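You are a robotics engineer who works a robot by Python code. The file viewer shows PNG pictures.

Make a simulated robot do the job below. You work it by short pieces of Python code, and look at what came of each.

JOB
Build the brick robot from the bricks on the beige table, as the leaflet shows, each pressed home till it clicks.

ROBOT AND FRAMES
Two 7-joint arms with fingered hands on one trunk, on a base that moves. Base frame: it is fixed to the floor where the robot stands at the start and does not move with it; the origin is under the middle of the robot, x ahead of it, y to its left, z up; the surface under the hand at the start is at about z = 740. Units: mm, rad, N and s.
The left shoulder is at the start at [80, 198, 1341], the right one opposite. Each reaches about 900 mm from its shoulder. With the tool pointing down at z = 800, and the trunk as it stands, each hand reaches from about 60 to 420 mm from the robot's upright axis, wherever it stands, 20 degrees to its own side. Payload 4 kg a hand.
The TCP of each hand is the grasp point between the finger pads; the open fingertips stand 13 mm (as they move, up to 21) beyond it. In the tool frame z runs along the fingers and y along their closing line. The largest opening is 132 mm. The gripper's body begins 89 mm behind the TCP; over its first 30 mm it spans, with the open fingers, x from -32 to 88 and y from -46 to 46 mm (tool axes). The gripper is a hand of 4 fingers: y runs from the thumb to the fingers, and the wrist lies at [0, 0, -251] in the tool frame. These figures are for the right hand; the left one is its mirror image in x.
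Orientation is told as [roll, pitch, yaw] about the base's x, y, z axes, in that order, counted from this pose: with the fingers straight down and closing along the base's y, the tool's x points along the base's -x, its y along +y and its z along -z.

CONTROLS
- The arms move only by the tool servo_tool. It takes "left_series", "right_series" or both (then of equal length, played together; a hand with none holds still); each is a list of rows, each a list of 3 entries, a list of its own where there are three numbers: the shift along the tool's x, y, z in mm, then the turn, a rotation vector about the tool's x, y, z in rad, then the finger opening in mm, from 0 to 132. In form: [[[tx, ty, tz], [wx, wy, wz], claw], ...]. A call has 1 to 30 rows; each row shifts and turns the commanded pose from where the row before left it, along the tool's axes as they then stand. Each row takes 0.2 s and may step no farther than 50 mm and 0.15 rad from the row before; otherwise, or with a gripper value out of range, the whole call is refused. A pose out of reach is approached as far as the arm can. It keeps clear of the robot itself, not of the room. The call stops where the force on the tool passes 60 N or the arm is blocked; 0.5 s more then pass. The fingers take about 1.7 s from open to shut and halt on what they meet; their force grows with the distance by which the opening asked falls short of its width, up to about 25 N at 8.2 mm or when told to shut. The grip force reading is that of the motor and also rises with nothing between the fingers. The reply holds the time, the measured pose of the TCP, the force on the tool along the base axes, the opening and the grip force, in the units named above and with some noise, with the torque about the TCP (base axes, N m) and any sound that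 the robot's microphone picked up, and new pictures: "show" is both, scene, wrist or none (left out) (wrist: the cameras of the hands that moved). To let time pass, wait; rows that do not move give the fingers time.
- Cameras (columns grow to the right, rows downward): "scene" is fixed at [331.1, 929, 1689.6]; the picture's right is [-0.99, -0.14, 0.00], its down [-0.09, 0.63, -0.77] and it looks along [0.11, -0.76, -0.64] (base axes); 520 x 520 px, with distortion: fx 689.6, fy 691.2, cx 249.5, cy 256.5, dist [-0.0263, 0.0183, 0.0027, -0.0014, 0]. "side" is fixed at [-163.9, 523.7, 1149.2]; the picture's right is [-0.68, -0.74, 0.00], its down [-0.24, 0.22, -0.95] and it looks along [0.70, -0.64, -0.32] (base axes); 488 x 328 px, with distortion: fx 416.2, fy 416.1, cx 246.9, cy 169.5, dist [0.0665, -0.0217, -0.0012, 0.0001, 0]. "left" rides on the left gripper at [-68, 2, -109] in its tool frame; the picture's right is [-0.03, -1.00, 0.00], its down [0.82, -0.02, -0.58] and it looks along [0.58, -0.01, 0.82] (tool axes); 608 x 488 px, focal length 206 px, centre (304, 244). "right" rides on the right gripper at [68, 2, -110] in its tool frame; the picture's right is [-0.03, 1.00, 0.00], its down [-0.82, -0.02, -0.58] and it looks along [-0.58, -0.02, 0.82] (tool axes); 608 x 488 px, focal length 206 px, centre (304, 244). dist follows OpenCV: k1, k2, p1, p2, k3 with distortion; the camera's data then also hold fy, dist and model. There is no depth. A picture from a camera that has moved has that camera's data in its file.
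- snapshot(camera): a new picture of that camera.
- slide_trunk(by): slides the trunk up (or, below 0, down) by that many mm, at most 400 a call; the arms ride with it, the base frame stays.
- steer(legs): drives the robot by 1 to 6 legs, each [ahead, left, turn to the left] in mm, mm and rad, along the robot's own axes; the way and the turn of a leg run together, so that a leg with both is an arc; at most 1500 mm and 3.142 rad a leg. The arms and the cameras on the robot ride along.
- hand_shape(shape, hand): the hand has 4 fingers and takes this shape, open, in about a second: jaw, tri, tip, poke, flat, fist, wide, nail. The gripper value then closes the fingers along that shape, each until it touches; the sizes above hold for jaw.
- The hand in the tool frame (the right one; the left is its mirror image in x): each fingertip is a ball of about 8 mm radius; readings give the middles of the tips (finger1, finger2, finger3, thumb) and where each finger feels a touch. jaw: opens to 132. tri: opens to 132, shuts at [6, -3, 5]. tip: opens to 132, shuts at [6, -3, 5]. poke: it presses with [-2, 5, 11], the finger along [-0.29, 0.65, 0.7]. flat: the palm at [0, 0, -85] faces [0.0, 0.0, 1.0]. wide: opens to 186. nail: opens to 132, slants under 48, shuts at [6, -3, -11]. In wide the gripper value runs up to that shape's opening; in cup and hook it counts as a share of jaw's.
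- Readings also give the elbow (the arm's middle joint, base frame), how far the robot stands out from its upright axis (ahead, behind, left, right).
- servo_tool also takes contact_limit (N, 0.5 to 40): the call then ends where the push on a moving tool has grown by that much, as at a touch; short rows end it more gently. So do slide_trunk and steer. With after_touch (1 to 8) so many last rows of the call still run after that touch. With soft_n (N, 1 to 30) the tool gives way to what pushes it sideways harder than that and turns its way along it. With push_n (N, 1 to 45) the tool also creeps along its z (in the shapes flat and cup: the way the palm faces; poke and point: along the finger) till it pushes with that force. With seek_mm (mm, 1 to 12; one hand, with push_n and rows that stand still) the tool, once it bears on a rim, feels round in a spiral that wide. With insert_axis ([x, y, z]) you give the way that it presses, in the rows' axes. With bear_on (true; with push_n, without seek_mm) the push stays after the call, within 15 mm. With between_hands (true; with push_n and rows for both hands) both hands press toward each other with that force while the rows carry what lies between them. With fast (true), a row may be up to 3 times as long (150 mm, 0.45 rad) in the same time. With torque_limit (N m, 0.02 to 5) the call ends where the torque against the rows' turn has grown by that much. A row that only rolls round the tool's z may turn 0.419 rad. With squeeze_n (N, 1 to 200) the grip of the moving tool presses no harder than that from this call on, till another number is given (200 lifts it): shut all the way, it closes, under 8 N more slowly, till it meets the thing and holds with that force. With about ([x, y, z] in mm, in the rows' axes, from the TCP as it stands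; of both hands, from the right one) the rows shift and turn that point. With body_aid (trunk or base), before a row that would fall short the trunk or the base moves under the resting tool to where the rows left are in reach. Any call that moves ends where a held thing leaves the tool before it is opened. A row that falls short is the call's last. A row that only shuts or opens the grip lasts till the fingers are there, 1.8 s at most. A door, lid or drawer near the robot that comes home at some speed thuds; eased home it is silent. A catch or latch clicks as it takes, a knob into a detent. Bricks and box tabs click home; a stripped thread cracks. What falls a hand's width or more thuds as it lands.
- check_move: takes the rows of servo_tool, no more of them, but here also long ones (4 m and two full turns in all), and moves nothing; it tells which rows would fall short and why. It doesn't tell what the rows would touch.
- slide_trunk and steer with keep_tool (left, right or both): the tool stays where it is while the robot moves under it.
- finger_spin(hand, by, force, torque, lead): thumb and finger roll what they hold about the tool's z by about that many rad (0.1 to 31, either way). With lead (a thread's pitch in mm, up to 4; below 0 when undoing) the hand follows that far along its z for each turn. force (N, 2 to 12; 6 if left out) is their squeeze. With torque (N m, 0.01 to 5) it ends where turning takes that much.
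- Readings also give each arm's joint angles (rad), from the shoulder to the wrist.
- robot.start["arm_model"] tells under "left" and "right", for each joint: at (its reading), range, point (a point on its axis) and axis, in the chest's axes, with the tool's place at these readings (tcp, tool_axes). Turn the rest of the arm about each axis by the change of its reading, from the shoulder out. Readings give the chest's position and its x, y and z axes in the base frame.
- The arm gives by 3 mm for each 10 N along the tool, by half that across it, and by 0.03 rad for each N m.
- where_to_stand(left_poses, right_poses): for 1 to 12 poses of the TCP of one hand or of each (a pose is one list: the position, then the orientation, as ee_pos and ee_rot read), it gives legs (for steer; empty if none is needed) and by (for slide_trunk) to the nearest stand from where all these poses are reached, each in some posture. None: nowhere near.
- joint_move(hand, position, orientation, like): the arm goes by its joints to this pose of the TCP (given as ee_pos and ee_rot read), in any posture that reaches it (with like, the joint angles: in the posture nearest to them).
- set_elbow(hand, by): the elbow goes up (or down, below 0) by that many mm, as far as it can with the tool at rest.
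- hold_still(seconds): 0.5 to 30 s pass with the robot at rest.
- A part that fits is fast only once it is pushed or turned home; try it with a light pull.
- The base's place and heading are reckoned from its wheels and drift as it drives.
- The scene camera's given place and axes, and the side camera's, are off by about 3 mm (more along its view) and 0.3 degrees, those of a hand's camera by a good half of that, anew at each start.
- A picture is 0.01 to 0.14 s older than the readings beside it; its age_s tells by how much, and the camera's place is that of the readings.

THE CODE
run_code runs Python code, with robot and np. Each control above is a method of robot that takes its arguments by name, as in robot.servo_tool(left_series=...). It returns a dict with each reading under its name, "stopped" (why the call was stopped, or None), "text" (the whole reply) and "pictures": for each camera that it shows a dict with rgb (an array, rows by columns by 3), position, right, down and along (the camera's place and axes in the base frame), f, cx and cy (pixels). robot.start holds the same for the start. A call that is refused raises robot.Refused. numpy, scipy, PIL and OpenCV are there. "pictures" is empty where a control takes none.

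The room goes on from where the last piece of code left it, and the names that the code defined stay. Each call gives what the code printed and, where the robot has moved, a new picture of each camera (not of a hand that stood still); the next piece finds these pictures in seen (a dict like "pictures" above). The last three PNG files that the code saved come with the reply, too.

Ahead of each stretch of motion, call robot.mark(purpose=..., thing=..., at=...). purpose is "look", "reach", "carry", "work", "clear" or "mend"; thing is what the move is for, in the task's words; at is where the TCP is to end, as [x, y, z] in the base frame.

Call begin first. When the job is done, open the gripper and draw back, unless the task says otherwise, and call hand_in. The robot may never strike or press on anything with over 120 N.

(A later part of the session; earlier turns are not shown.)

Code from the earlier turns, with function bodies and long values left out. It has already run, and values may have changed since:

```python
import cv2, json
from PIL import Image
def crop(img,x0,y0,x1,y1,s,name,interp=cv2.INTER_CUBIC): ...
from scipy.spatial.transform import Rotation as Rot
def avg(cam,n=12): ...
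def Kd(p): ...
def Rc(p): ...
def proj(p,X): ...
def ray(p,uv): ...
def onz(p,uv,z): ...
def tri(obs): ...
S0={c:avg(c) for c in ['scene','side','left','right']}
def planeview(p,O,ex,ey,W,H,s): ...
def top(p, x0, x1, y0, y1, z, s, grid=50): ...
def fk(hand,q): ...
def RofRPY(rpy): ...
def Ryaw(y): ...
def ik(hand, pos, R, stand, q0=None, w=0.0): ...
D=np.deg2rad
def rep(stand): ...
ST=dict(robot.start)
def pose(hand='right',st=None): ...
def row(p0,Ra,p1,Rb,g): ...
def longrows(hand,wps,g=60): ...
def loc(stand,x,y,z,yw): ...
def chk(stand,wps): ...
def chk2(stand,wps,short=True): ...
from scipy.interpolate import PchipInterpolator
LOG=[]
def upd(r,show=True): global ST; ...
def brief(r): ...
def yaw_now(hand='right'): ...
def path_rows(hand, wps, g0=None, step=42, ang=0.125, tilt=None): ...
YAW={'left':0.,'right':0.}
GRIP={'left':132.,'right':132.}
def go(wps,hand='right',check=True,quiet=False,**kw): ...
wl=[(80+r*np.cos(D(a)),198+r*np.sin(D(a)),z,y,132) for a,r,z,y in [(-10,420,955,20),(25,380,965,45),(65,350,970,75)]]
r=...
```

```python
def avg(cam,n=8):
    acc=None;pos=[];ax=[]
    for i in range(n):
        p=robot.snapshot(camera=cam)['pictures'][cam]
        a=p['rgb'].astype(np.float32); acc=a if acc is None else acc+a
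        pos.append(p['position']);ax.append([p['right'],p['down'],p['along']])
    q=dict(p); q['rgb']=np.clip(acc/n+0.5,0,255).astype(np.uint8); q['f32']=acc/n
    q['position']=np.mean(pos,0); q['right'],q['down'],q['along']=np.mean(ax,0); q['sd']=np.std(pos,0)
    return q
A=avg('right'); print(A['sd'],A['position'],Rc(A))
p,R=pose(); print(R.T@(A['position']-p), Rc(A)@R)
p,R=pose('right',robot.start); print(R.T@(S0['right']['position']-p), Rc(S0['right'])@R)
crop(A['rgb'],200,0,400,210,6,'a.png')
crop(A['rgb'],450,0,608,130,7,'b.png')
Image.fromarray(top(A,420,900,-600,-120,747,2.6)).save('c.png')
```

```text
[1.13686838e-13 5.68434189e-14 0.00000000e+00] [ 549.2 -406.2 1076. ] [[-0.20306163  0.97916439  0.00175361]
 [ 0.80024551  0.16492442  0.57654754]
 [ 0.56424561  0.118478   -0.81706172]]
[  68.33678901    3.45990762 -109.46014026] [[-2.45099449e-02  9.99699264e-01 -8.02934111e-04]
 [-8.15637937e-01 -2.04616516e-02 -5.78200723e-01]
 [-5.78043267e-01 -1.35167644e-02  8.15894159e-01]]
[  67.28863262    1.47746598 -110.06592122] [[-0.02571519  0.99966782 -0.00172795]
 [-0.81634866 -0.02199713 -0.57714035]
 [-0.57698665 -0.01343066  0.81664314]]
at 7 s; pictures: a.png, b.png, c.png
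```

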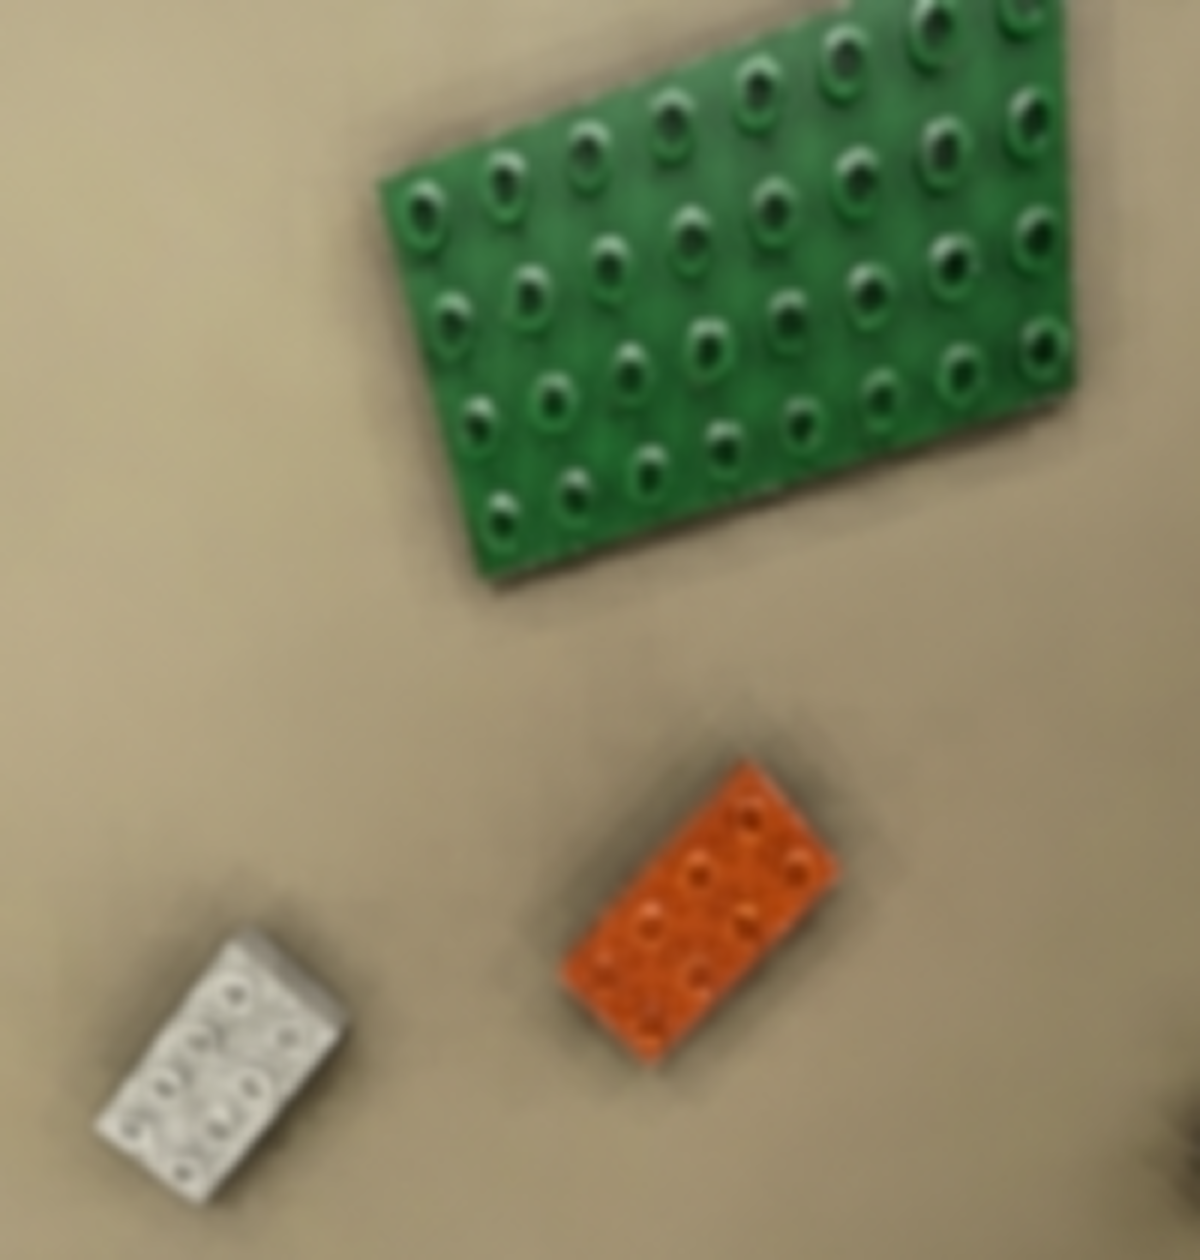

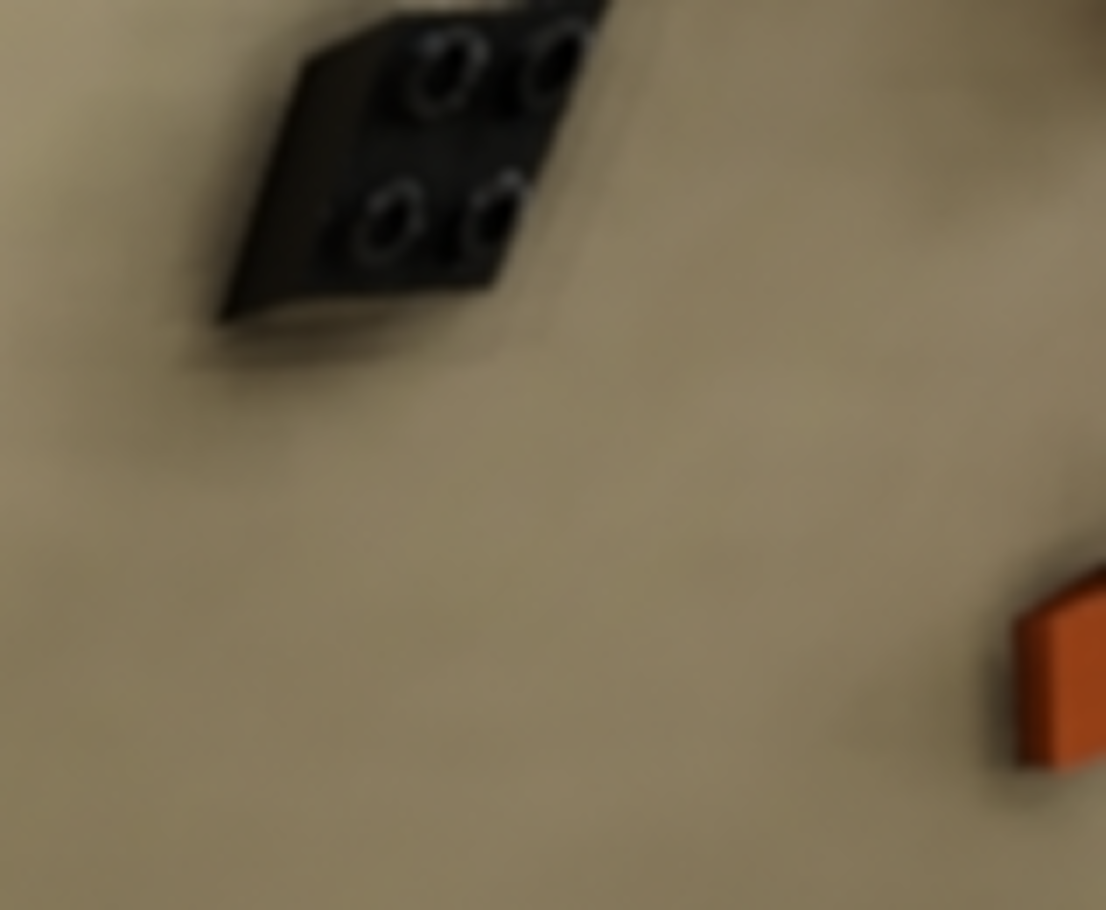

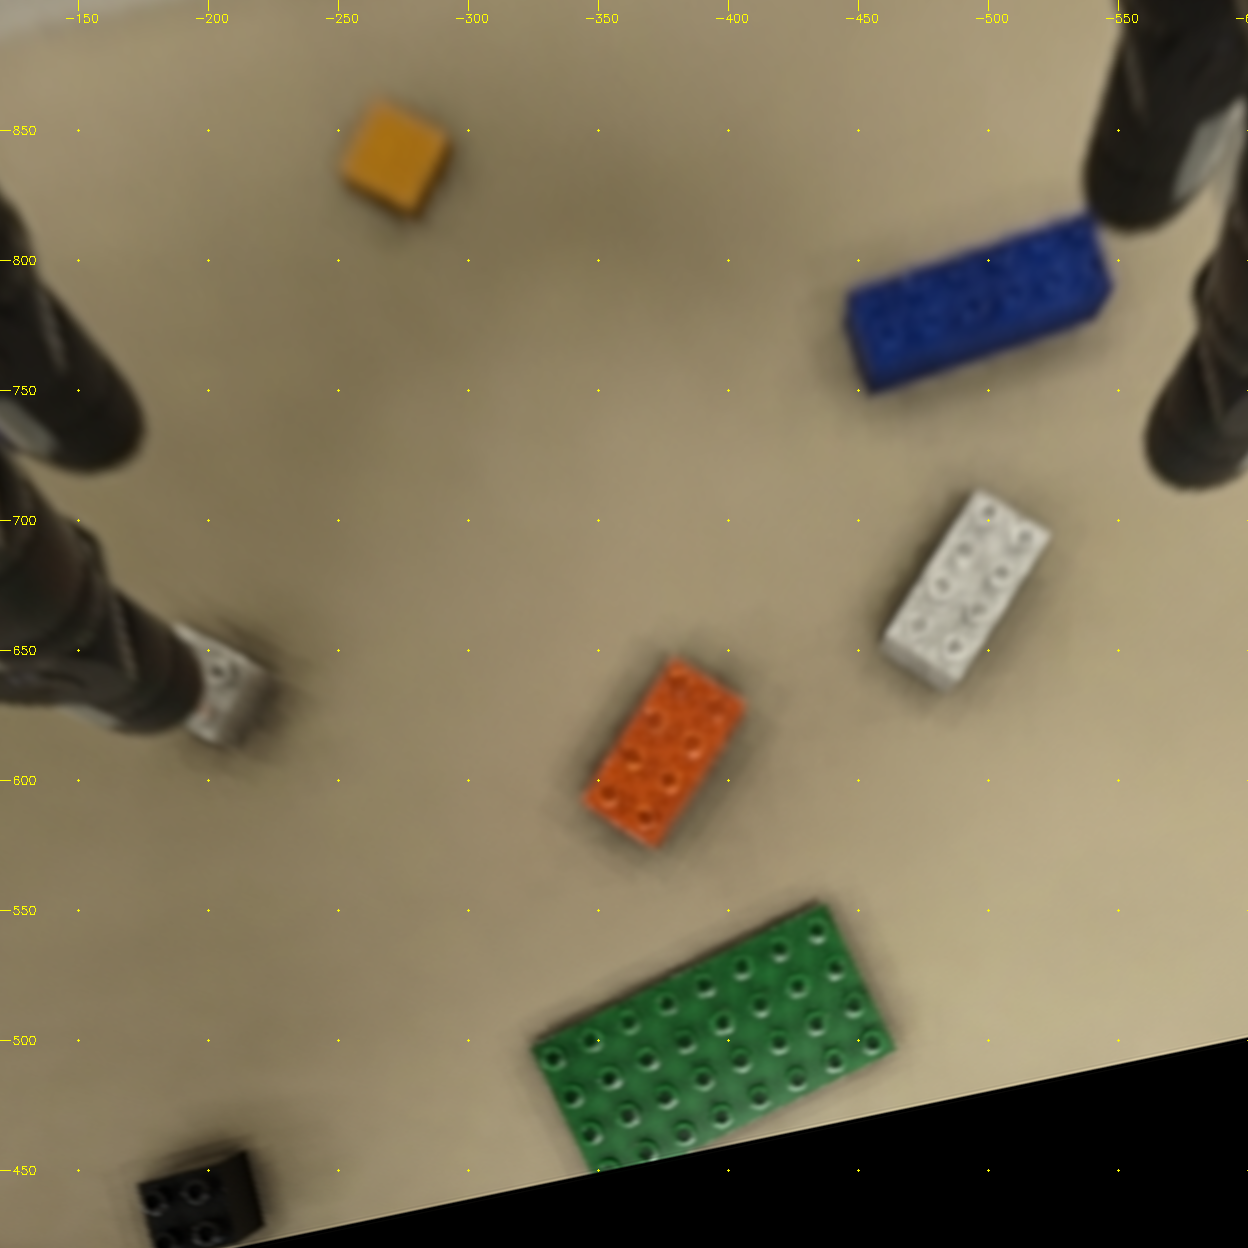

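```python
import time
CT=np.array([68.0,2.2,-109.8])
CR=np.array([[-0.0251,0.99968,-0.0012],[-0.8160,-0.0212,-0.5777],[-0.5775,-0.0135,0.8163]]); u_,s_,vt_=np.linalg.svd(CR); CR=u_@vt_
G=dict(P=16.0,gap=0.1,sr=4.7,si=2.7,sh=4.4,hb=19.2,hp=6.4,lip=3.6)
def Tm(x,y,z,yaw,rx=0,ry=0):
    T=np.eye(4);T[:3,:3]=Rot.from_euler('z',D(yaw)).as_matrix()@Rot.from_rotvec([D(rx),D(ry),0]).as_matrix();T[:3,3]=[x,y,z];return T
KIND={'green':('box',8,4,'hp'),'b22':('box',2,2,'hb'),'b26':('box',6,2,'hb'),'b24':('box',4,2,'hb'),'p28':('box',8,2,'hp'),'tile':('tile',2,2,'hp'),'round':('cyl',2,2,'hb'),'red':('cyl',1,1,'hb'),'slope':('slope',2,2,'hb')}
def geom(kind):
    t,nx,ny,hk=KIND[kind];h=G[hk];P=G['P'];a=nx*P/2-G['gap'];b=ny*P/2-G['gap']
    F=[];studs=[((i-(nx-1)/2)*P,(j-(ny-1)/2)*P) for i in range(nx) for j in range(ny)]
    if t in('box','tile'):
        c=[(a,-b),(a,b),(-a,b),(-a,-b)]
        for i in range(4):
            p,q=c[i],c[(i+1)%4]; F.append((i,np.array([[*p,0],[*q,0],[*q,h],[*p,h]])))
        F.append((4,np.array([[*p,h] for p in c])))
        if t=='tile': studs=[]
    elif t=='cyl':
        n=24; an=np.arange(n)*2*np.pi/n; c=np.c_[a*np.cos(an),a*np.sin(an)]
        for i in range(n):
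            p,q=c[i],c[(i+1)%n]; F.append(([0,1,2,3,5,14][(i//2)%6],np.array([[*p,0],[*q,0],[*q,h],[*p,h]])))
        F.append((4,np.c_[c,np.full(n,h)]))
    elif t=='slope':  # slope faces +x
        l=G['lip']
        F=[(0,np.array([[a,-b,0],[a,b,0],[a,b,l],[a,-b,l]])),(2,np.array([[-a,b,0],[-a,-b,0],[-a,-b,h],[-a,b,h]])),
           (1,np.array([[a,b,0],[-a,b,0],[-a,b,h],[0,b,h],[a,b,l]])),(3,np.array([[-a,-b,0],[a,-b,0],[a,-b,l],[0,-b,h],[-a,-b,h]])),
           (4,np.array([[0,-b,h],[0,b,h],[-a,b,h],[-a,-b,h]])),(5,np.array([[a,-b,l],[a,b,l],[0,b,h],[0,-b,h]]))]
        studs=[s for s in studs if s[0]<0]
    return F,studs,h
NL=15
AN=np.arange(17)*2*np.pi/16; CS=np.c_[np.cos(AN),np.sin(AN)]
def pj(cam,X):
    Xc=(X-cam['position'])@cam['R'].T
    z=np.maximum(Xc[...,2],5);x=Xc[...,0]/z;y=Xc[...,1]/z
    if 'dist' in cam:
        d=cam['dist'];r2=x*x+y*y;k=1+d[0]*r2+d[1]*r2**2
        x,y=x*k+2*d[2]*x*y+d[3]*(r2+2*x*x),y*k+d[2]*(r2+2*y*y)+2*d[3]*x*y
    return np.stack([cam['f']*x+cam['cx'],cam.get('fy',cam['f'])*y+cam['cy']],-1)
def polys(parts,cam):
    out=[];C=cam['position']
    order=sorted(range(len(parts)),key=lambda i:(round(parts[i][1][2,3]/3.0) if len(parts[i])<3 else parts[i][2],-np.linalg.norm(parts[i][1][:2,3]-C[:2])))
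    for i in order:
        kind,T=parts[i][:2];F,studs,h=geom(kind);R=T[:3,:3];t=T[:3,3];o=1+i*NL;Cl=R.T@(C-t)
        for l,V in F:
            n=np.cross(V[1]-V[0],V[2]-V[1])
            if n@(Cl-V[0])>0: out.append((o+l,pj(cam,V@R.T+t)))
        for s in sorted(studs,key=lambda s:-np.hypot(s[0]-Cl[0],s[1]-Cl[1])):
            s=np.array(s)
            ring=lambda r,z:pj(cam,np.c_[s+r*CS,np.full(17,z)]@R.T+t)
            lo,hi,inn,inb=ring(G['sr'],h),ring(G['sr'],h+G['sh']),ring(G['si'],h+G['sh']),ring(G['si'],h)
            out.append((o+6,cv2.convexHull(np.r_[lo,hi].astype(np.float32))[:,0]))
            for k in range(4): out.append((o+7+k,np.r_[hi[4*k:4*k+5],inn[4*k:4*k+5][::-1]]))
            out.append((o+11,inn[:16]))
            ar,ip=cv2.intersectConvexConvex(inn[:16].astype(np.float32),inb[:16].astype(np.float32))
            if ar>0 and ip is not None: out.append((o+12,ip[:,0]))
    return out
SS=5
def labels(parts,cam,roi):
    x0,y0,x1,y1=roi; im=np.zeros(((y1-y0)*SS,(x1-x0)*SS),np.uint8)
    for l,uv in polys(parts,cam):
        q=((uv-[x0,y0]+0.5)*SS-0.5)
        cv2.fillPoly(im,[np.round(np.clip(q,-3e4,3e4)*16).astype(np.int32)],int(l),8,4)
    return im
def mkcam(p,st=None,hand=True):
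    c=dict(p)
    if hand:
        P_,R_=pose('right',st); c['position']=P_+R_@CT; c['R']=CR@R_.T; c['right'],c['down'],c['along']=c['R']; c['tcp']=P_; c['Rt']=R_
        c['cx']=303.5;c['cy']=243.5; c['tips']=np.array((st or ST)['right_fingertips'])
    else: c['R']=Rc(p)
    if 'f32' not in c: c['f32']=c['rgb'].astype(np.float32)
    return c
def roi_of(parts,cam,m=8):
    uv=np.concatenate([u for l,u in polys(parts,cam)]);H,W=cam['rgb'].shape[:2]
    return (int(max(0,uv[:,0].min()-m)),int(max(0,uv[:,1].min()-m)),int(min(W,uv[:,0].max()+m)),int(min(H,uv[:,1].max()+m)))
def fit(cam,fn,x0,steps,roi=None,mask=None,sig=(2.0,1.0),hp=3.5,iters=6,prior=None,psf=1.0,verbose=False):
    x=np.array(x0,float);steps=np.array(steps,float)
    roi=roi or roi_of(fn(x),cam); X0,Y0,X1,Y1=roi;h,w=Y1-Y0,X1-X0
    I=np.sqrt(cam['f32'][Y0:Y1,X0:X1]+4)*10
    M=np.ones((h,w),np.float32) if mask is None else mask[Y0:Y1,X0:X1].astype(np.float32)
    idx=(np.arange(h*SS)[:,None]//SS)*w+(np.arange(w*SS)[None,:]//SS)
    gb=lambda a,s: a if s<0.05 else cv2.GaussianBlur(a,(0,0),s).reshape(a.shape)
    for sg in sig:
        ex=np.sqrt(max(sg*sg-psf*psf,0)); hs=hp*max(1,sg/1.2)
        den=gb(M,hs)[...,None]+1e-4; de=gb(M,ex)[...,None]+1e-4
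        def HP(a):
            a=gb(a*M[...,None],ex)/de
            return (a-gb(a*M[...,None],hs)/den)*M[...,None]
        Y=HP(I).reshape(-1,3); Wt=np.ones(h*w,np.float32)
        for it in range(iters):
            L=labels(fn(x),cam,roi); us=np.flatnonzero(np.bincount(L.ravel(),minlength=256)); lut=np.zeros(256,int);lut[us]=np.arange(len(us))
            B=np.bincount((idx*len(us)+lut[L]).ravel(),minlength=h*w*len(us)).reshape(h,w,len(us)).astype(np.float32)/SS**2
            Bb=gb(B,psf); Bh=HP(Bb).reshape(h*w,-1)
            mean=((Bb*M[...,None]).reshape(h*w,-1).T@I.reshape(-1,3))/((Bb*M[...,None]).sum((0,1))[:,None]+1e-3)
            Aw=Bh*Wt[:,None]; Hh=Aw.T@Bh+0.15*np.eye(len(us)); col=np.linalg.solve(Hh,Aw.T@Y+0.15*mean)
            res=Y-Bh@col; e=np.linalg.norm(res,axis=1); sc=max(np.percentile(e[M.ravel()>0],85),2.0); Wt=(1/(1+(e/(1.5*sc))**2)).astype(np.float32)
            cl=np.tile(col.mean(0),(256,1)).astype(np.float32);cl[us]=col
            def syn(xx): return HP(gb(cv2.resize(cl[labels(fn(xx),cam,roi)],(w,h),interpolation=cv2.INTER_AREA),psf)).reshape(-1,3)
            J=[]
            for k in range(len(x)):
                d=np.zeros(len(x));d[k]=steps[k]; j=(syn(x+d)-syn(x-d))/2
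                j=j-Bh@np.linalg.solve(Hh,Aw.T@j); J.append(j.ravel())
            J=np.array(J).T;W3=np.repeat(Wt,3); s2=sc**2*12
            Hs=(J*W3[:,None]).T@J/s2; g=(J*W3[:,None]).T@res.ravel()/s2
            if prior is not None:
                pm,ps=prior; pw=(steps/np.array(ps,float))**2; Hs=Hs+np.diag(pw); g=g+pw*(np.array(pm)-x)/steps
            dx=np.linalg.solve(Hs+1e-3*np.eye(len(x)),g); dx/=max(1,np.abs(dx).max()/6); x=x+dx*steps
            if verbose: print(sg,x.round(2),sc)
            if np.abs(dx).max()<0.08: break
    sd=np.sqrt(np.diag(np.linalg.inv(Hs+1e-6*np.eye(len(x)))))*steps
    return x,sd,float(np.sqrt((e[M.ravel()>0]**2).mean()))
def overlay(cam,parts,name=None,roi=None,s=None,gamma=0.7,mask=None):
    roi=roi or roi_of(parts,cam,14);x0,y0,x1,y1=roi
    s=s or max(2,min(10,int(min(700/(x1-x0),1000/(y1-y0)))))
    im=cv2.resize(((cam['f32'][y0:y1,x0:x1]/255)**gamma*255).astype(np.uint8),None,fx=s,fy=s,interpolation=cv2.INTER_CUBIC)
    global SS; old=SS;SS=s;L=labels(parts,cam,roi).astype(int);SS=old
    k=(L-1)%NL; L2=np.where((L>0)&(k>=7)&(k<=10),L-k+7,L); L2=np.where((L>0)&(k==12),L-1,L2)
    for i,pt in enumerate(parts):
        if KIND[pt[0]][0]=='cyl': L2=np.where(((L-1)//NL==i)&(L>0)&np.isin(k,[0,1,2,3,5,14]),1+i*NL,L2)
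    E=np.zeros(L.shape,bool);E[1:]|=L2[1:]!=L2[:-1];E[:,1:]|=L2[:,1:]!=L2[:,:-1]
    o=im.copy();o[E]=(0.35*o[E]+0.65*np.array([0,255,255])).astype(np.uint8)
    if mask is not None:
        mm=cv2.resize(mask[y0:y1,x0:x1].astype(np.uint8),None,fx=s,fy=s,interpolation=cv2.INTER_NEAREST)==0; o[mm]=(0.7*im[mm]+[70,0,70]).astype(np.uint8)
    out=np.hstack([im,o])
    if name: Image.fromarray(out).save(name)
    return out
cA=mkcam(A)
t=time.time()
x,sd,e=fit(cA,lambda x:[('green',Tm(*x))],[495,-394,741,-64.5],[.4,.4,.6,.3]);print(x,sd,e,time.time()-t)
overlay(cA,[('green',Tm(*x))],'a.png')
OBJ={'green':x}
for k,kind,x0 in [('blackA','b22',[441,-201,14]),('orange','b24',[609,-376,-32]),('white','b24',[670,-488,-32]),('blue6','b26',[778,-494,-72]),('tile','tile',[838,-272,-28])]:
    x,sd,e=fit(cA,lambda x:[(kind,Tm(x[0],x[1],741,x[2]))],x0,[.4,.4,.8]);print(k,x.round(1),sd.round(2),e); OBJ[k]=np.array([x[0],x[1],741,x[2]])
overlay(cA,[('b22',Tm(*OBJ['blackA']))],'b.png')
overlay(cA,[('b24',Tm(*OBJ['orange'])),('b24',Tm(*OBJ['white'])),('b26',Tm(*OBJ['blue6'])),('tile',Tm(*OBJ['tile']))],'c.png')
```

```text
[ 497.21615029 -394.47533932  739.51748293  -63.97186308] [0.07675631 0.06045821 0.31298524 0.06232579] 6.711228782265695 4.72338342666626
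blackA [ 438.4 -200.6   15.1] [0.12 0.15 0.51] 7.618030886334143
orange [ 609.1 -376.7  -32.8] [0.19 0.19 0.45] 3.862192864890704
white [ 670.9 -488.8  -32.3] [0.19 0.15 0.4 ] 4.889736613800988
blue6 [ 780.6 -492.9  -71.1] [0.32 0.48 0.67] 8.512764618632254
tile [ 840.7 -271.6  -27.7] [0.45 0.31 1.21] 2.566880316146305
at 7 s; pictures: a.png, b.png, c.png
```

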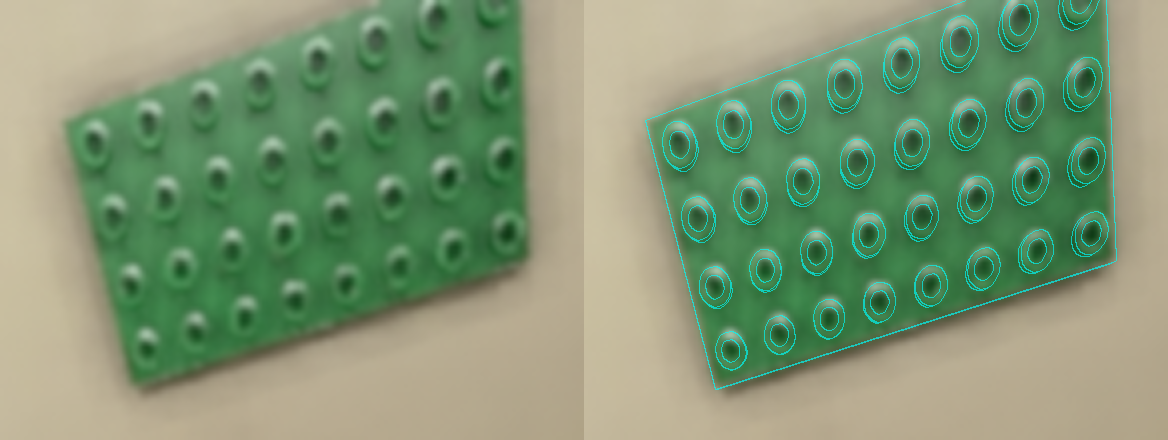

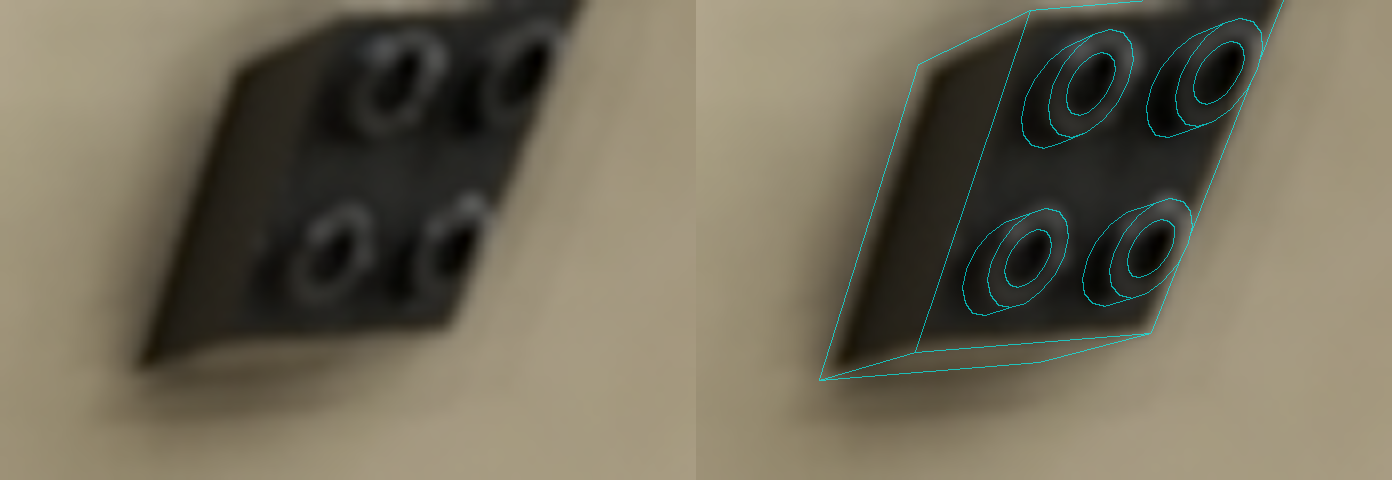

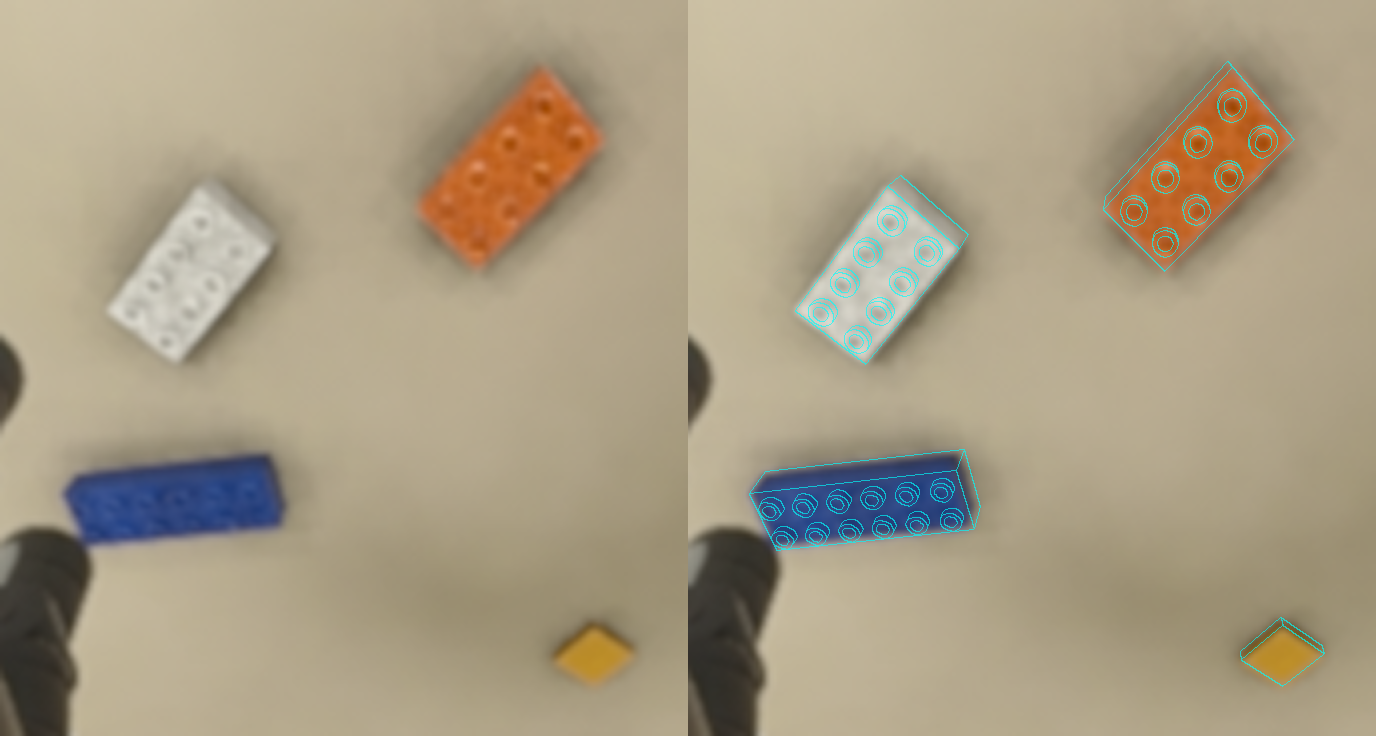

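```python
YAW['right']=yaw_now()
robot.mark(purpose='reach',thing='first black 2x2 brick',at=[438.4,-200.6,759])
r=upd(robot.hand_shape(shape='tri',hand='right'))
GRIP['right']=132
r=go([(520,-280,880,14,80),(445,-205,815,15,56),(438.4,-200.6,795,15,56)])
```

```text
time_s: 8.2
right_ee_pos: [616.5, -394.3, 966.1]
right_ee_rot: [-0.001, 0.002, 0.229]
right_contact_force: [0.7, 0.4, 0.0]
right_moment: [-0.03, -0.02, -0.02]
right_gripper_width: 131.9
right_gripper_force: 0.1
right_fingertips: [[18.1, 73.4, 5.2], [-18.0, 74.3, 5.0], [-18.3, -74.4, 4.9], [17.7, -74.1, 4.9]]
right_joint angles: [0.555, -0.637, 1.553, 1.143, 1.843, 2.864, -0.283]
trunk travel left (down, up): [-722.0, 118.0]
robot x, y, heading: [169.2, -109.1, 0.229]
NOT MOVED: right hand would fall short: row 2, 3, 4, 5, 6, 7, 8 (row 2: the arm would meet the robot's body; short by 26.0 mm and 0.0 rad; another posture of the arm reaches the last pose; with body_aid the robot looks for a place from which the rows are in reach)
right fingertips at the last pose, as now bent (base frame): [[402.0, -133.0, 791.0], [437.0, -124.0, 791.0], [475.0, -267.0, 790.0], [440.0, -276.0, 790.0]]
at 8 s; pictures: scene, side
```

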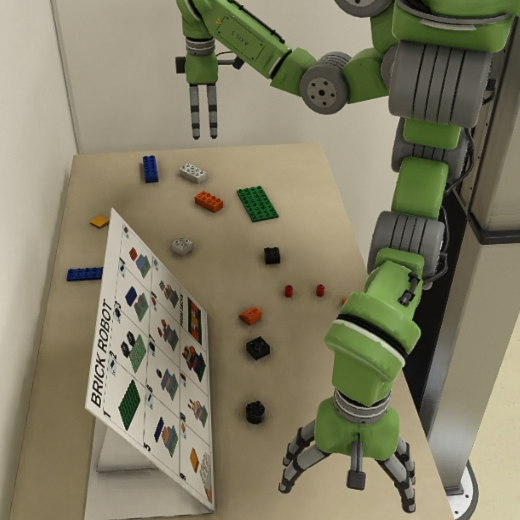

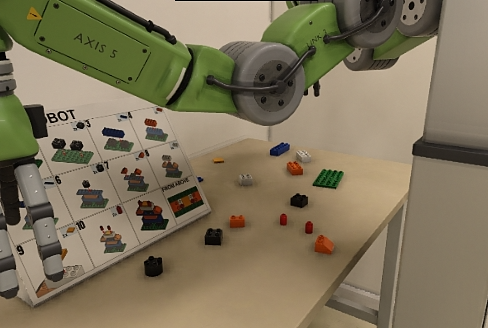

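```python
def test(wps):
    t=robot.check_move(right_series=path_rows('right',wps))['text']; return t.split('\n')[0][:260]
print(test([(590,-320,880,14,90),(510,-240,820,15,56),(438.4,-200.6,795,15,56)]))
def test2(wps):
    t=robot.check_move(right_series=longrows('right',wps))['text']; return t.split('\n')[0][:260]
pre=[(600,-320,850,14),(510,-240,810,15)]
print(test2(pre+[(438,-200,795,15),(438,-200,759,15),(438,-200,790,15),(480,-300,790,-25),(511,-423,790,-64),(511,-423,765,-64),(483,-366,765,-64),(483,-366,800,-64)]))
print(test2(pre+[(437,68,800,40),(437,68,759,40),(425,212,800,40),(425,212,759,40)]))
print(test2(pre+[(400,-50,800,60),(268,-70,800,108),(268,-70,759,108),(332,-103,790,60),(332,-103,759,60)]))
```

```text
every row is in reach
right hand would fall short: row 6, 7, 8, 9, 10 (row 6: the arm would meet the robot's body; short by 49.0 mm and 0.314 rad; another posture of the arm reaches the last pose; with body_aid the robot looks for a place from which the rows are in reach)
every row is in reach
every row is in reach
at 8 s; pictures: scene, side
```

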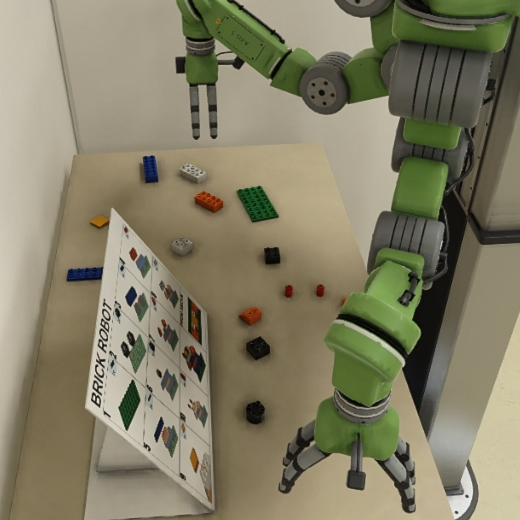

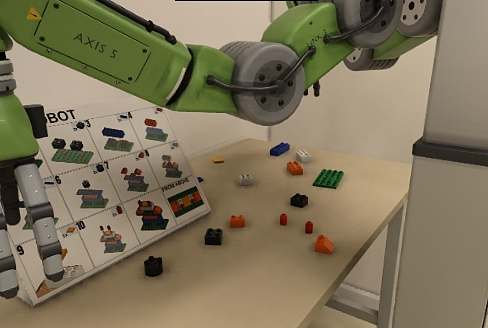

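```python
g=OBJ['green'];U=np.array([np.cos(D(g[3])),np.sin(D(g[3]))]);V=np.array([-U[1],U[0]])
def at(a,b=0): return g[:2]+a*U+b*V
pre=[(600,-330,850,-20)]
for nm,a,b,zs in [('legR',32,0,[790,765]),('legL',-32,0,[765,790,810]),('mid',0,0,[785,830,850,870,890]),('slL',-56,0,[830,850]),('slL2',-40,0,[830,850]),('slR',48,0,[830,850]),('redL',-24,8,[868,890]),('redR',24,8,[868,890])]:
    for z in zs:
        print(nm,z,test2(pre+[(*at(a,b),z,-64)])[:200])
```

```text
legR 790 every row is in reach
legR 765 every row is in reach
legL 765 every row is in reach
legL 790 every row is in reach
legL 810 every row is in reach
mid 785 every row is in reach
mid 830 every row is in reach
mid 850 every row is in reach
mid 870 every row is in reach
mid 890 right hand would fall short: row 2 (row 2: the arm would meet the robot's body; short by 21.0 mm and 0.122 rad; the last pose is in reach with the trunk moved by 50.0 mm; with body_aid the robot looks
slL 830 right hand would fall short: row 2 (row 2: the arm would meet the robot's body; short by 8.0 mm and 0.052 rad; no clear posture reaches the last pose from here; it does with the base 71.0 mm ahead and
slL 850 right hand would fall short: row 2 (row 2: the arm would meet the robot's body; short by 11.0 mm and 0.07 rad; another posture of the arm reaches the last pose; with body_aid the robot looks for a pla
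slL2 830 every row is in reach
slL2 850 every row is in reach
slR 830 every row is in reach
slR 850 every row is in reach
redL 868 every row is in reach
redL 890 right hand would fall short: row 2 (row 2: the arm would meet the robot's body; short by 18.0 mm and 0.105 rad; the last pose is in reach with the trunk moved by 50.0 mm; with body_aid the robot looks
redR 868 every row is in reach
redR 890 right hand would fall short: row 2 (row 2: the arm would meet the robot's body; short by 9.0 mm and 0.052 rad; the last pose is in reach with the trunk moved by 50.0 mm; with body_aid the robot looks
at 8 s; pictures: scene, side
```

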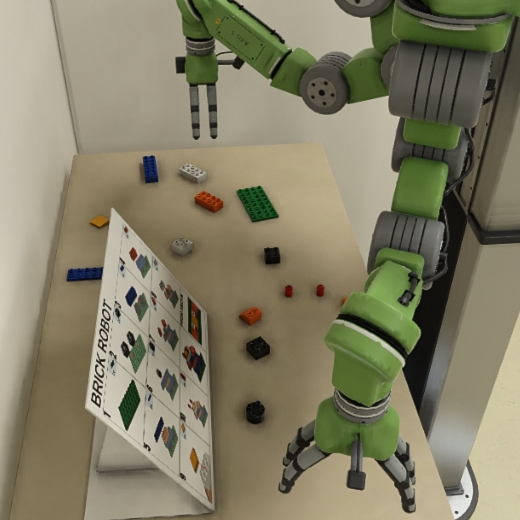

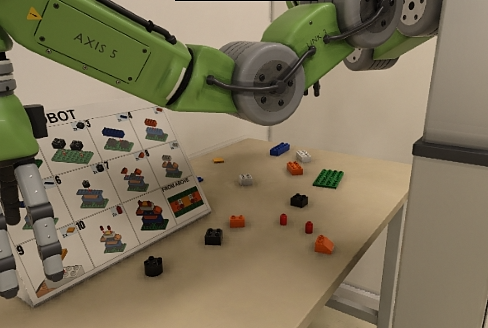

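```python
r=go([(590,-320,880,14,90),(510,-240,820,15,56),(438.4,-200.6,792,15,56)])
c=mkcam(avg('right',4))
crop(c['rgb'],200,130,410,380,4,'a.png')
```

```text
time_s: 9.5
right_ee_pos: [588.7, -317.1, 879.3]
right_ee_rot: [-0.003, 0.003, 0.24]
right_contact_force: [-0.5, 0.4, -0.1]
right_moment: [-0.03, 0.05, 0.02]
right_gripper_width: 82.6
right_gripper_force: 0.2
right_fingertips: [[17.9, 43.7, 5.2], [-17.9, 43.6, 4.4], [-18.3, -44.4, 5.4], [17.8, -50.7, 5.3]]
right_joint angles: [0.337, -0.707, 1.185, 1.473, 2.115, 2.548, 0.197]
right joints allow a turn about the tool's z of: [2.967, 0.0]
trunk travel left (down, up): [-720.0, 120.0]
robot x, y, heading: [169.2, -109.1, 0.229]
stops so far: 1
stopped in row 5 (right hand): the arm was blocked (arm near the robot's body); the commanded pose is now the measured one
STOPPED stopped in row 5 (right hand): the arm was blocked (arm near the robot's body); the commanded pose is now the measured one
at 10 s; pictures: scene, right, side, a.png
```

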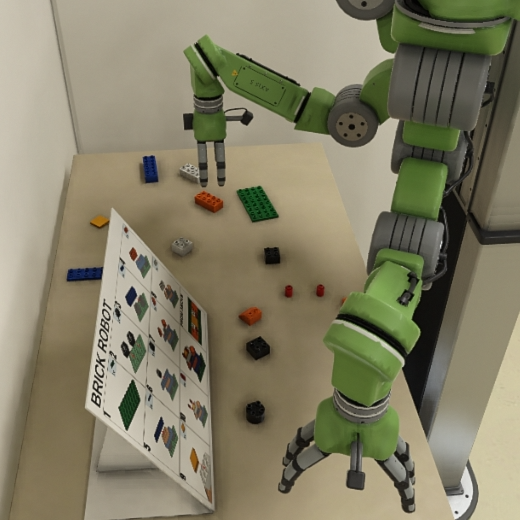

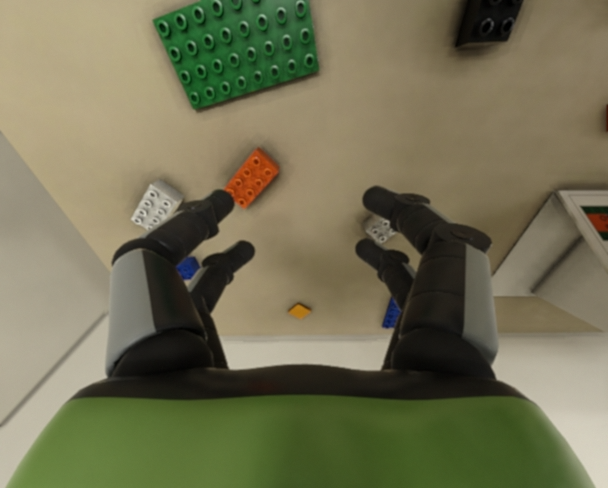

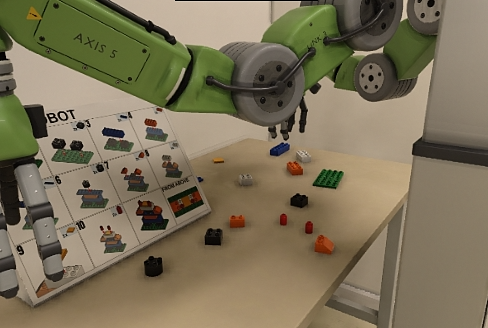

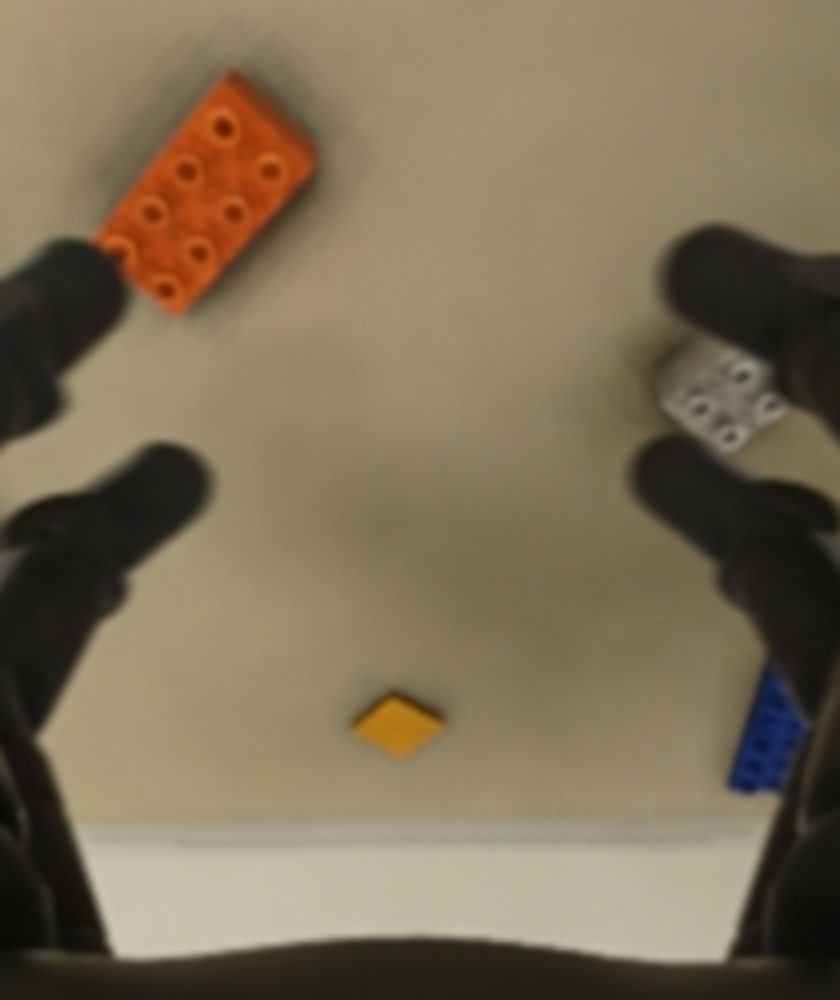

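```python
GRIP['right']=82.6
print(test([(510,-240,820,15,56),(438.4,-200.6,792,15,56)]))
print(test([(560,-230,830,15,56),(438.4,-200.6,792,15,56)]))
sh=np.array([171.1,-109.8])+Rot.from_euler('z',0.229).as_matrix()[:2,:2]@[78,-196];print(sh)
for z in [765,810,850,890]:
    for az in [-55,-40,-25,-10,5,20]:
        a=D(az)+0.229; out=''
        rs=[330,300,280,260,240,220,200,180,160]
        t=robot.check_move(right_series=longrows('right',[(*(sh+r_*np.array([np.cos(a),np.sin(a)])),z,-30) for r_ in rs]))['text'].split('\n')[0]
        if 'every' in t: print(z,az,'all',end=' | ')
        else: print(z,az,'fails',rs[int(t.split('row ')[1].split(',')[0].split(' ')[0])-1],end=' | ')
    print()
```

```text
every row is in reach
every row is in reach
[ 291.55645677 -282.97690961]
765 -55 fails 160 | 765 -40 fails 200 | 765 -25 fails 200 | 765 -10 fails 200 | 765 5 all | 765 20 all | 
810 -55 fails 160 | 810 -40 fails 200 | 810 -25 fails 180 | 810 -10 fails 200 | 810 5 all | 810 20 all | 
850 -55 all | 850 -40 fails 180 | 850 -25 fails 180 | 850 -10 fails 180 | 850 5 all | 850 20 all | 
890 -55 fails 160 | 890 -40 fails 260 | 890 -25 fails 240 | 890 -10 fails 260 | 890 5 all | 890 20 all |
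at 10 s; pictures: scene, right, side
```

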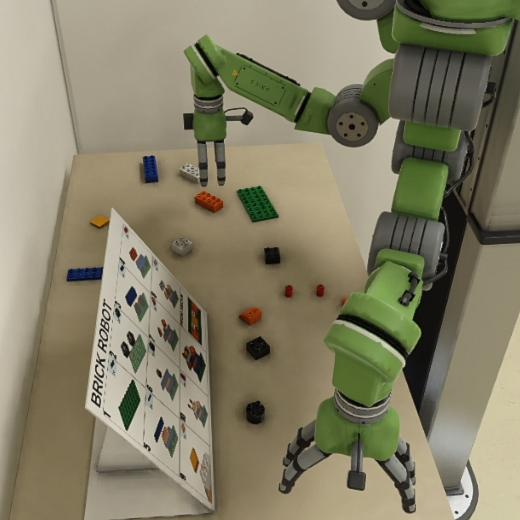

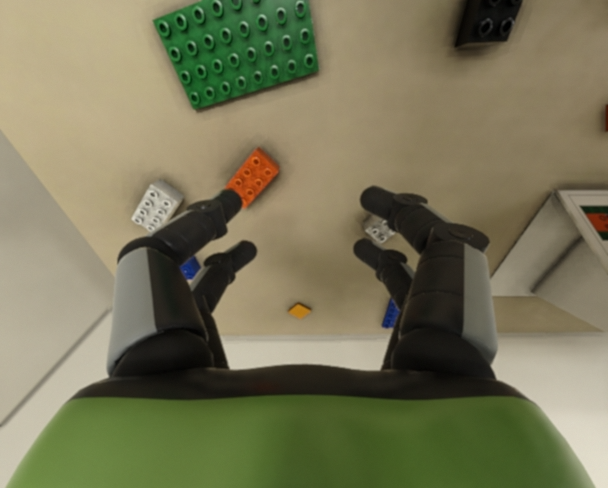

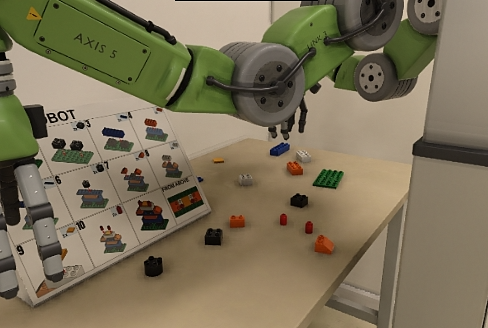

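```python
robot.mark(purpose='mend',thing='stand a little farther from the green plate',at=[539,-327,879])
r=upd(robot.steer(legs=[[-13,45,-0.125]]),False); print(r['right_ee_pos'],r['right_ee_rot'],r['robot x, y, heading'],r['chest position'],r['stopped'])
YAW['right']=yaw_now()
def shoulder(): return np.array(ST['chest position'][:2])+np.array(ST['chest axes'])[:2,:2].T@[78,-196]
print(shoulder())
print(test([(525,-235,830,12,56),(438.4,-200.6,792,15,56)]))
c=mkcam(avg('right',4))
x,sd,e=fit(c,lambda x:[('green',Tm(*x))],OBJ['green'],[.4,.4,.6,.3],sig=(3,1.5,1));print(x,sd,e)
overlay(c,[('green',Tm(*x))],'a.png');
```

```text
[538.4, -326.8, 879.2] [-0.006, 0.0, 0.112] [150.3, -69.2, 0.104] [150.4, -66.4, 1307.5] None
[ 247.61 -253.62]
every row is in reach
[ 498.37389452 -394.98764682  737.4033646   -64.05907228] [0.03280013 0.06125315 0.17931204 0.04403282] 5.064683637564051
at 12 s; pictures: scene, right, left, side, a.png
```

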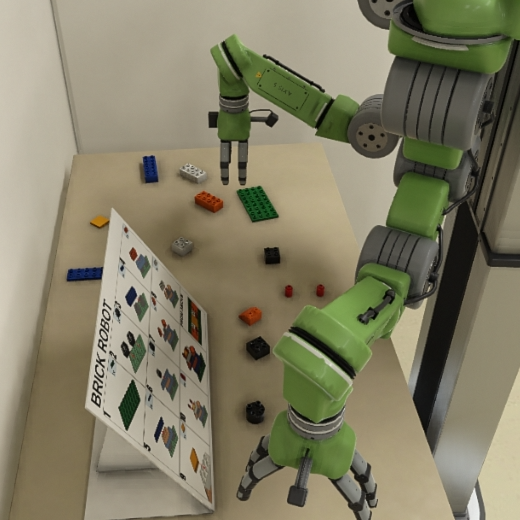

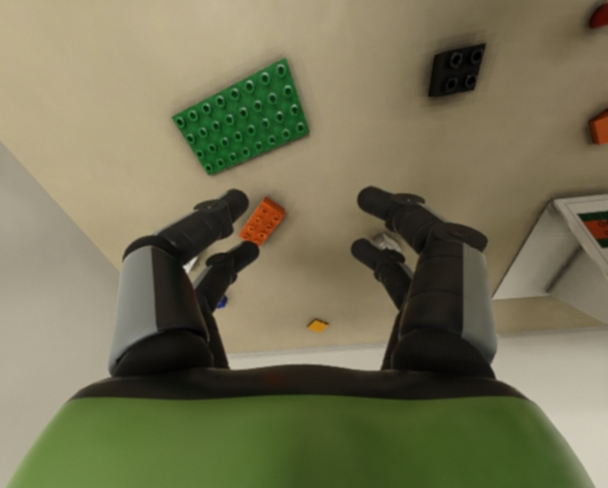

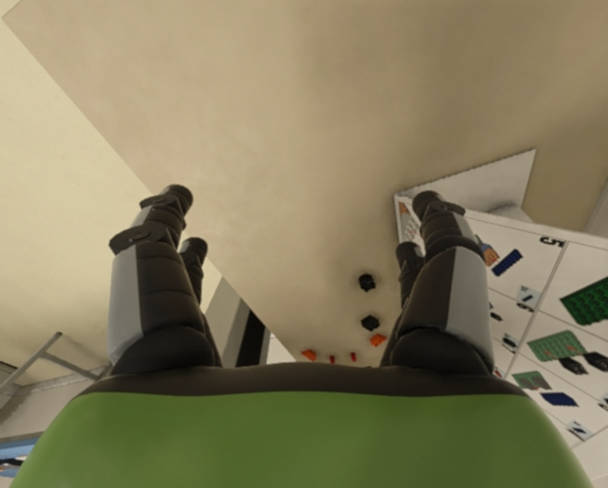

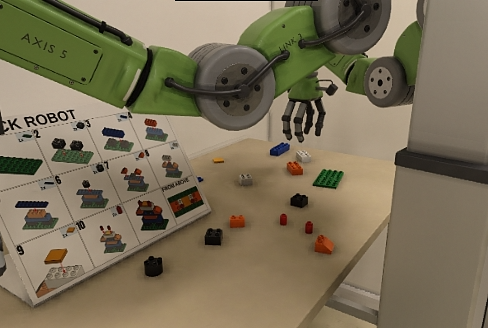

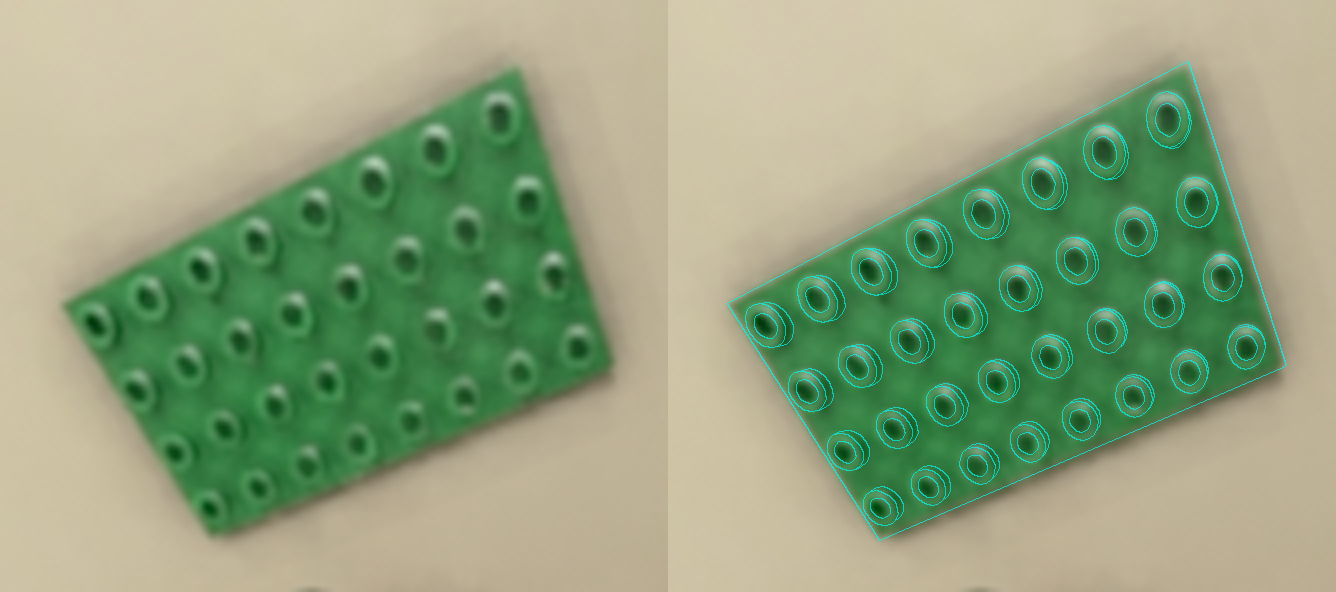

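```python
CAMS=[cA,c]
x,sd,e=fit(c,lambda x:[('b22',Tm(x[0],x[1],738,x[2]))],[439,-201,15],[.4,.4,.8],sig=(3,1.5,1));print(x,sd,e)
robot.mark(purpose='reach',thing='first black 2x2 brick',at=[float(x[0]),float(x[1]),759])
r=go([(520,-235,832,11,62),(x[0]+8,x[1]-1,800,x[2],54),(x[0],x[1],788,x[2],54)],step=36)
c=mkcam(avg('right',4)); CAMS.append(c)
crop(c['rgb'],200,130,410,380,4,'a.png')
```

```text
[ 439.9940238  -199.66661996   14.06845556] [0.06660503 0.08277791 0.30425404] 5.589572255353934
time_s: 13.9
right_ee_pos: [438.8, -202.7, 787.7]
right_ee_rot: [0.0, 0.005, 0.243]
right_contact_force: [-1.1, -0.7, -0.2]
right_moment: [0.0, 0.0, 0.01]
right_gripper_width: 54.7
right_gripper_force: 0.1
right_fingertips: [[18.4, 35.7, 5.0], [-17.9, 34.5, 5.5], [-18.0, -34.8, 5.3], [18.2, -34.9, 4.9]]
right_joint angles: [-0.185, -0.805, 0.667, 1.89, 2.372, 2.189, 0.843]
right joints allow a turn about the tool's z of: [2.269, -4.014]
trunk travel left (down, up): [-717.0, 123.0]
robot x, y, heading: [150.3, -69.3, 0.104]
stops so far: 1
at 14 s; pictures: scene, right, side, a.png
```

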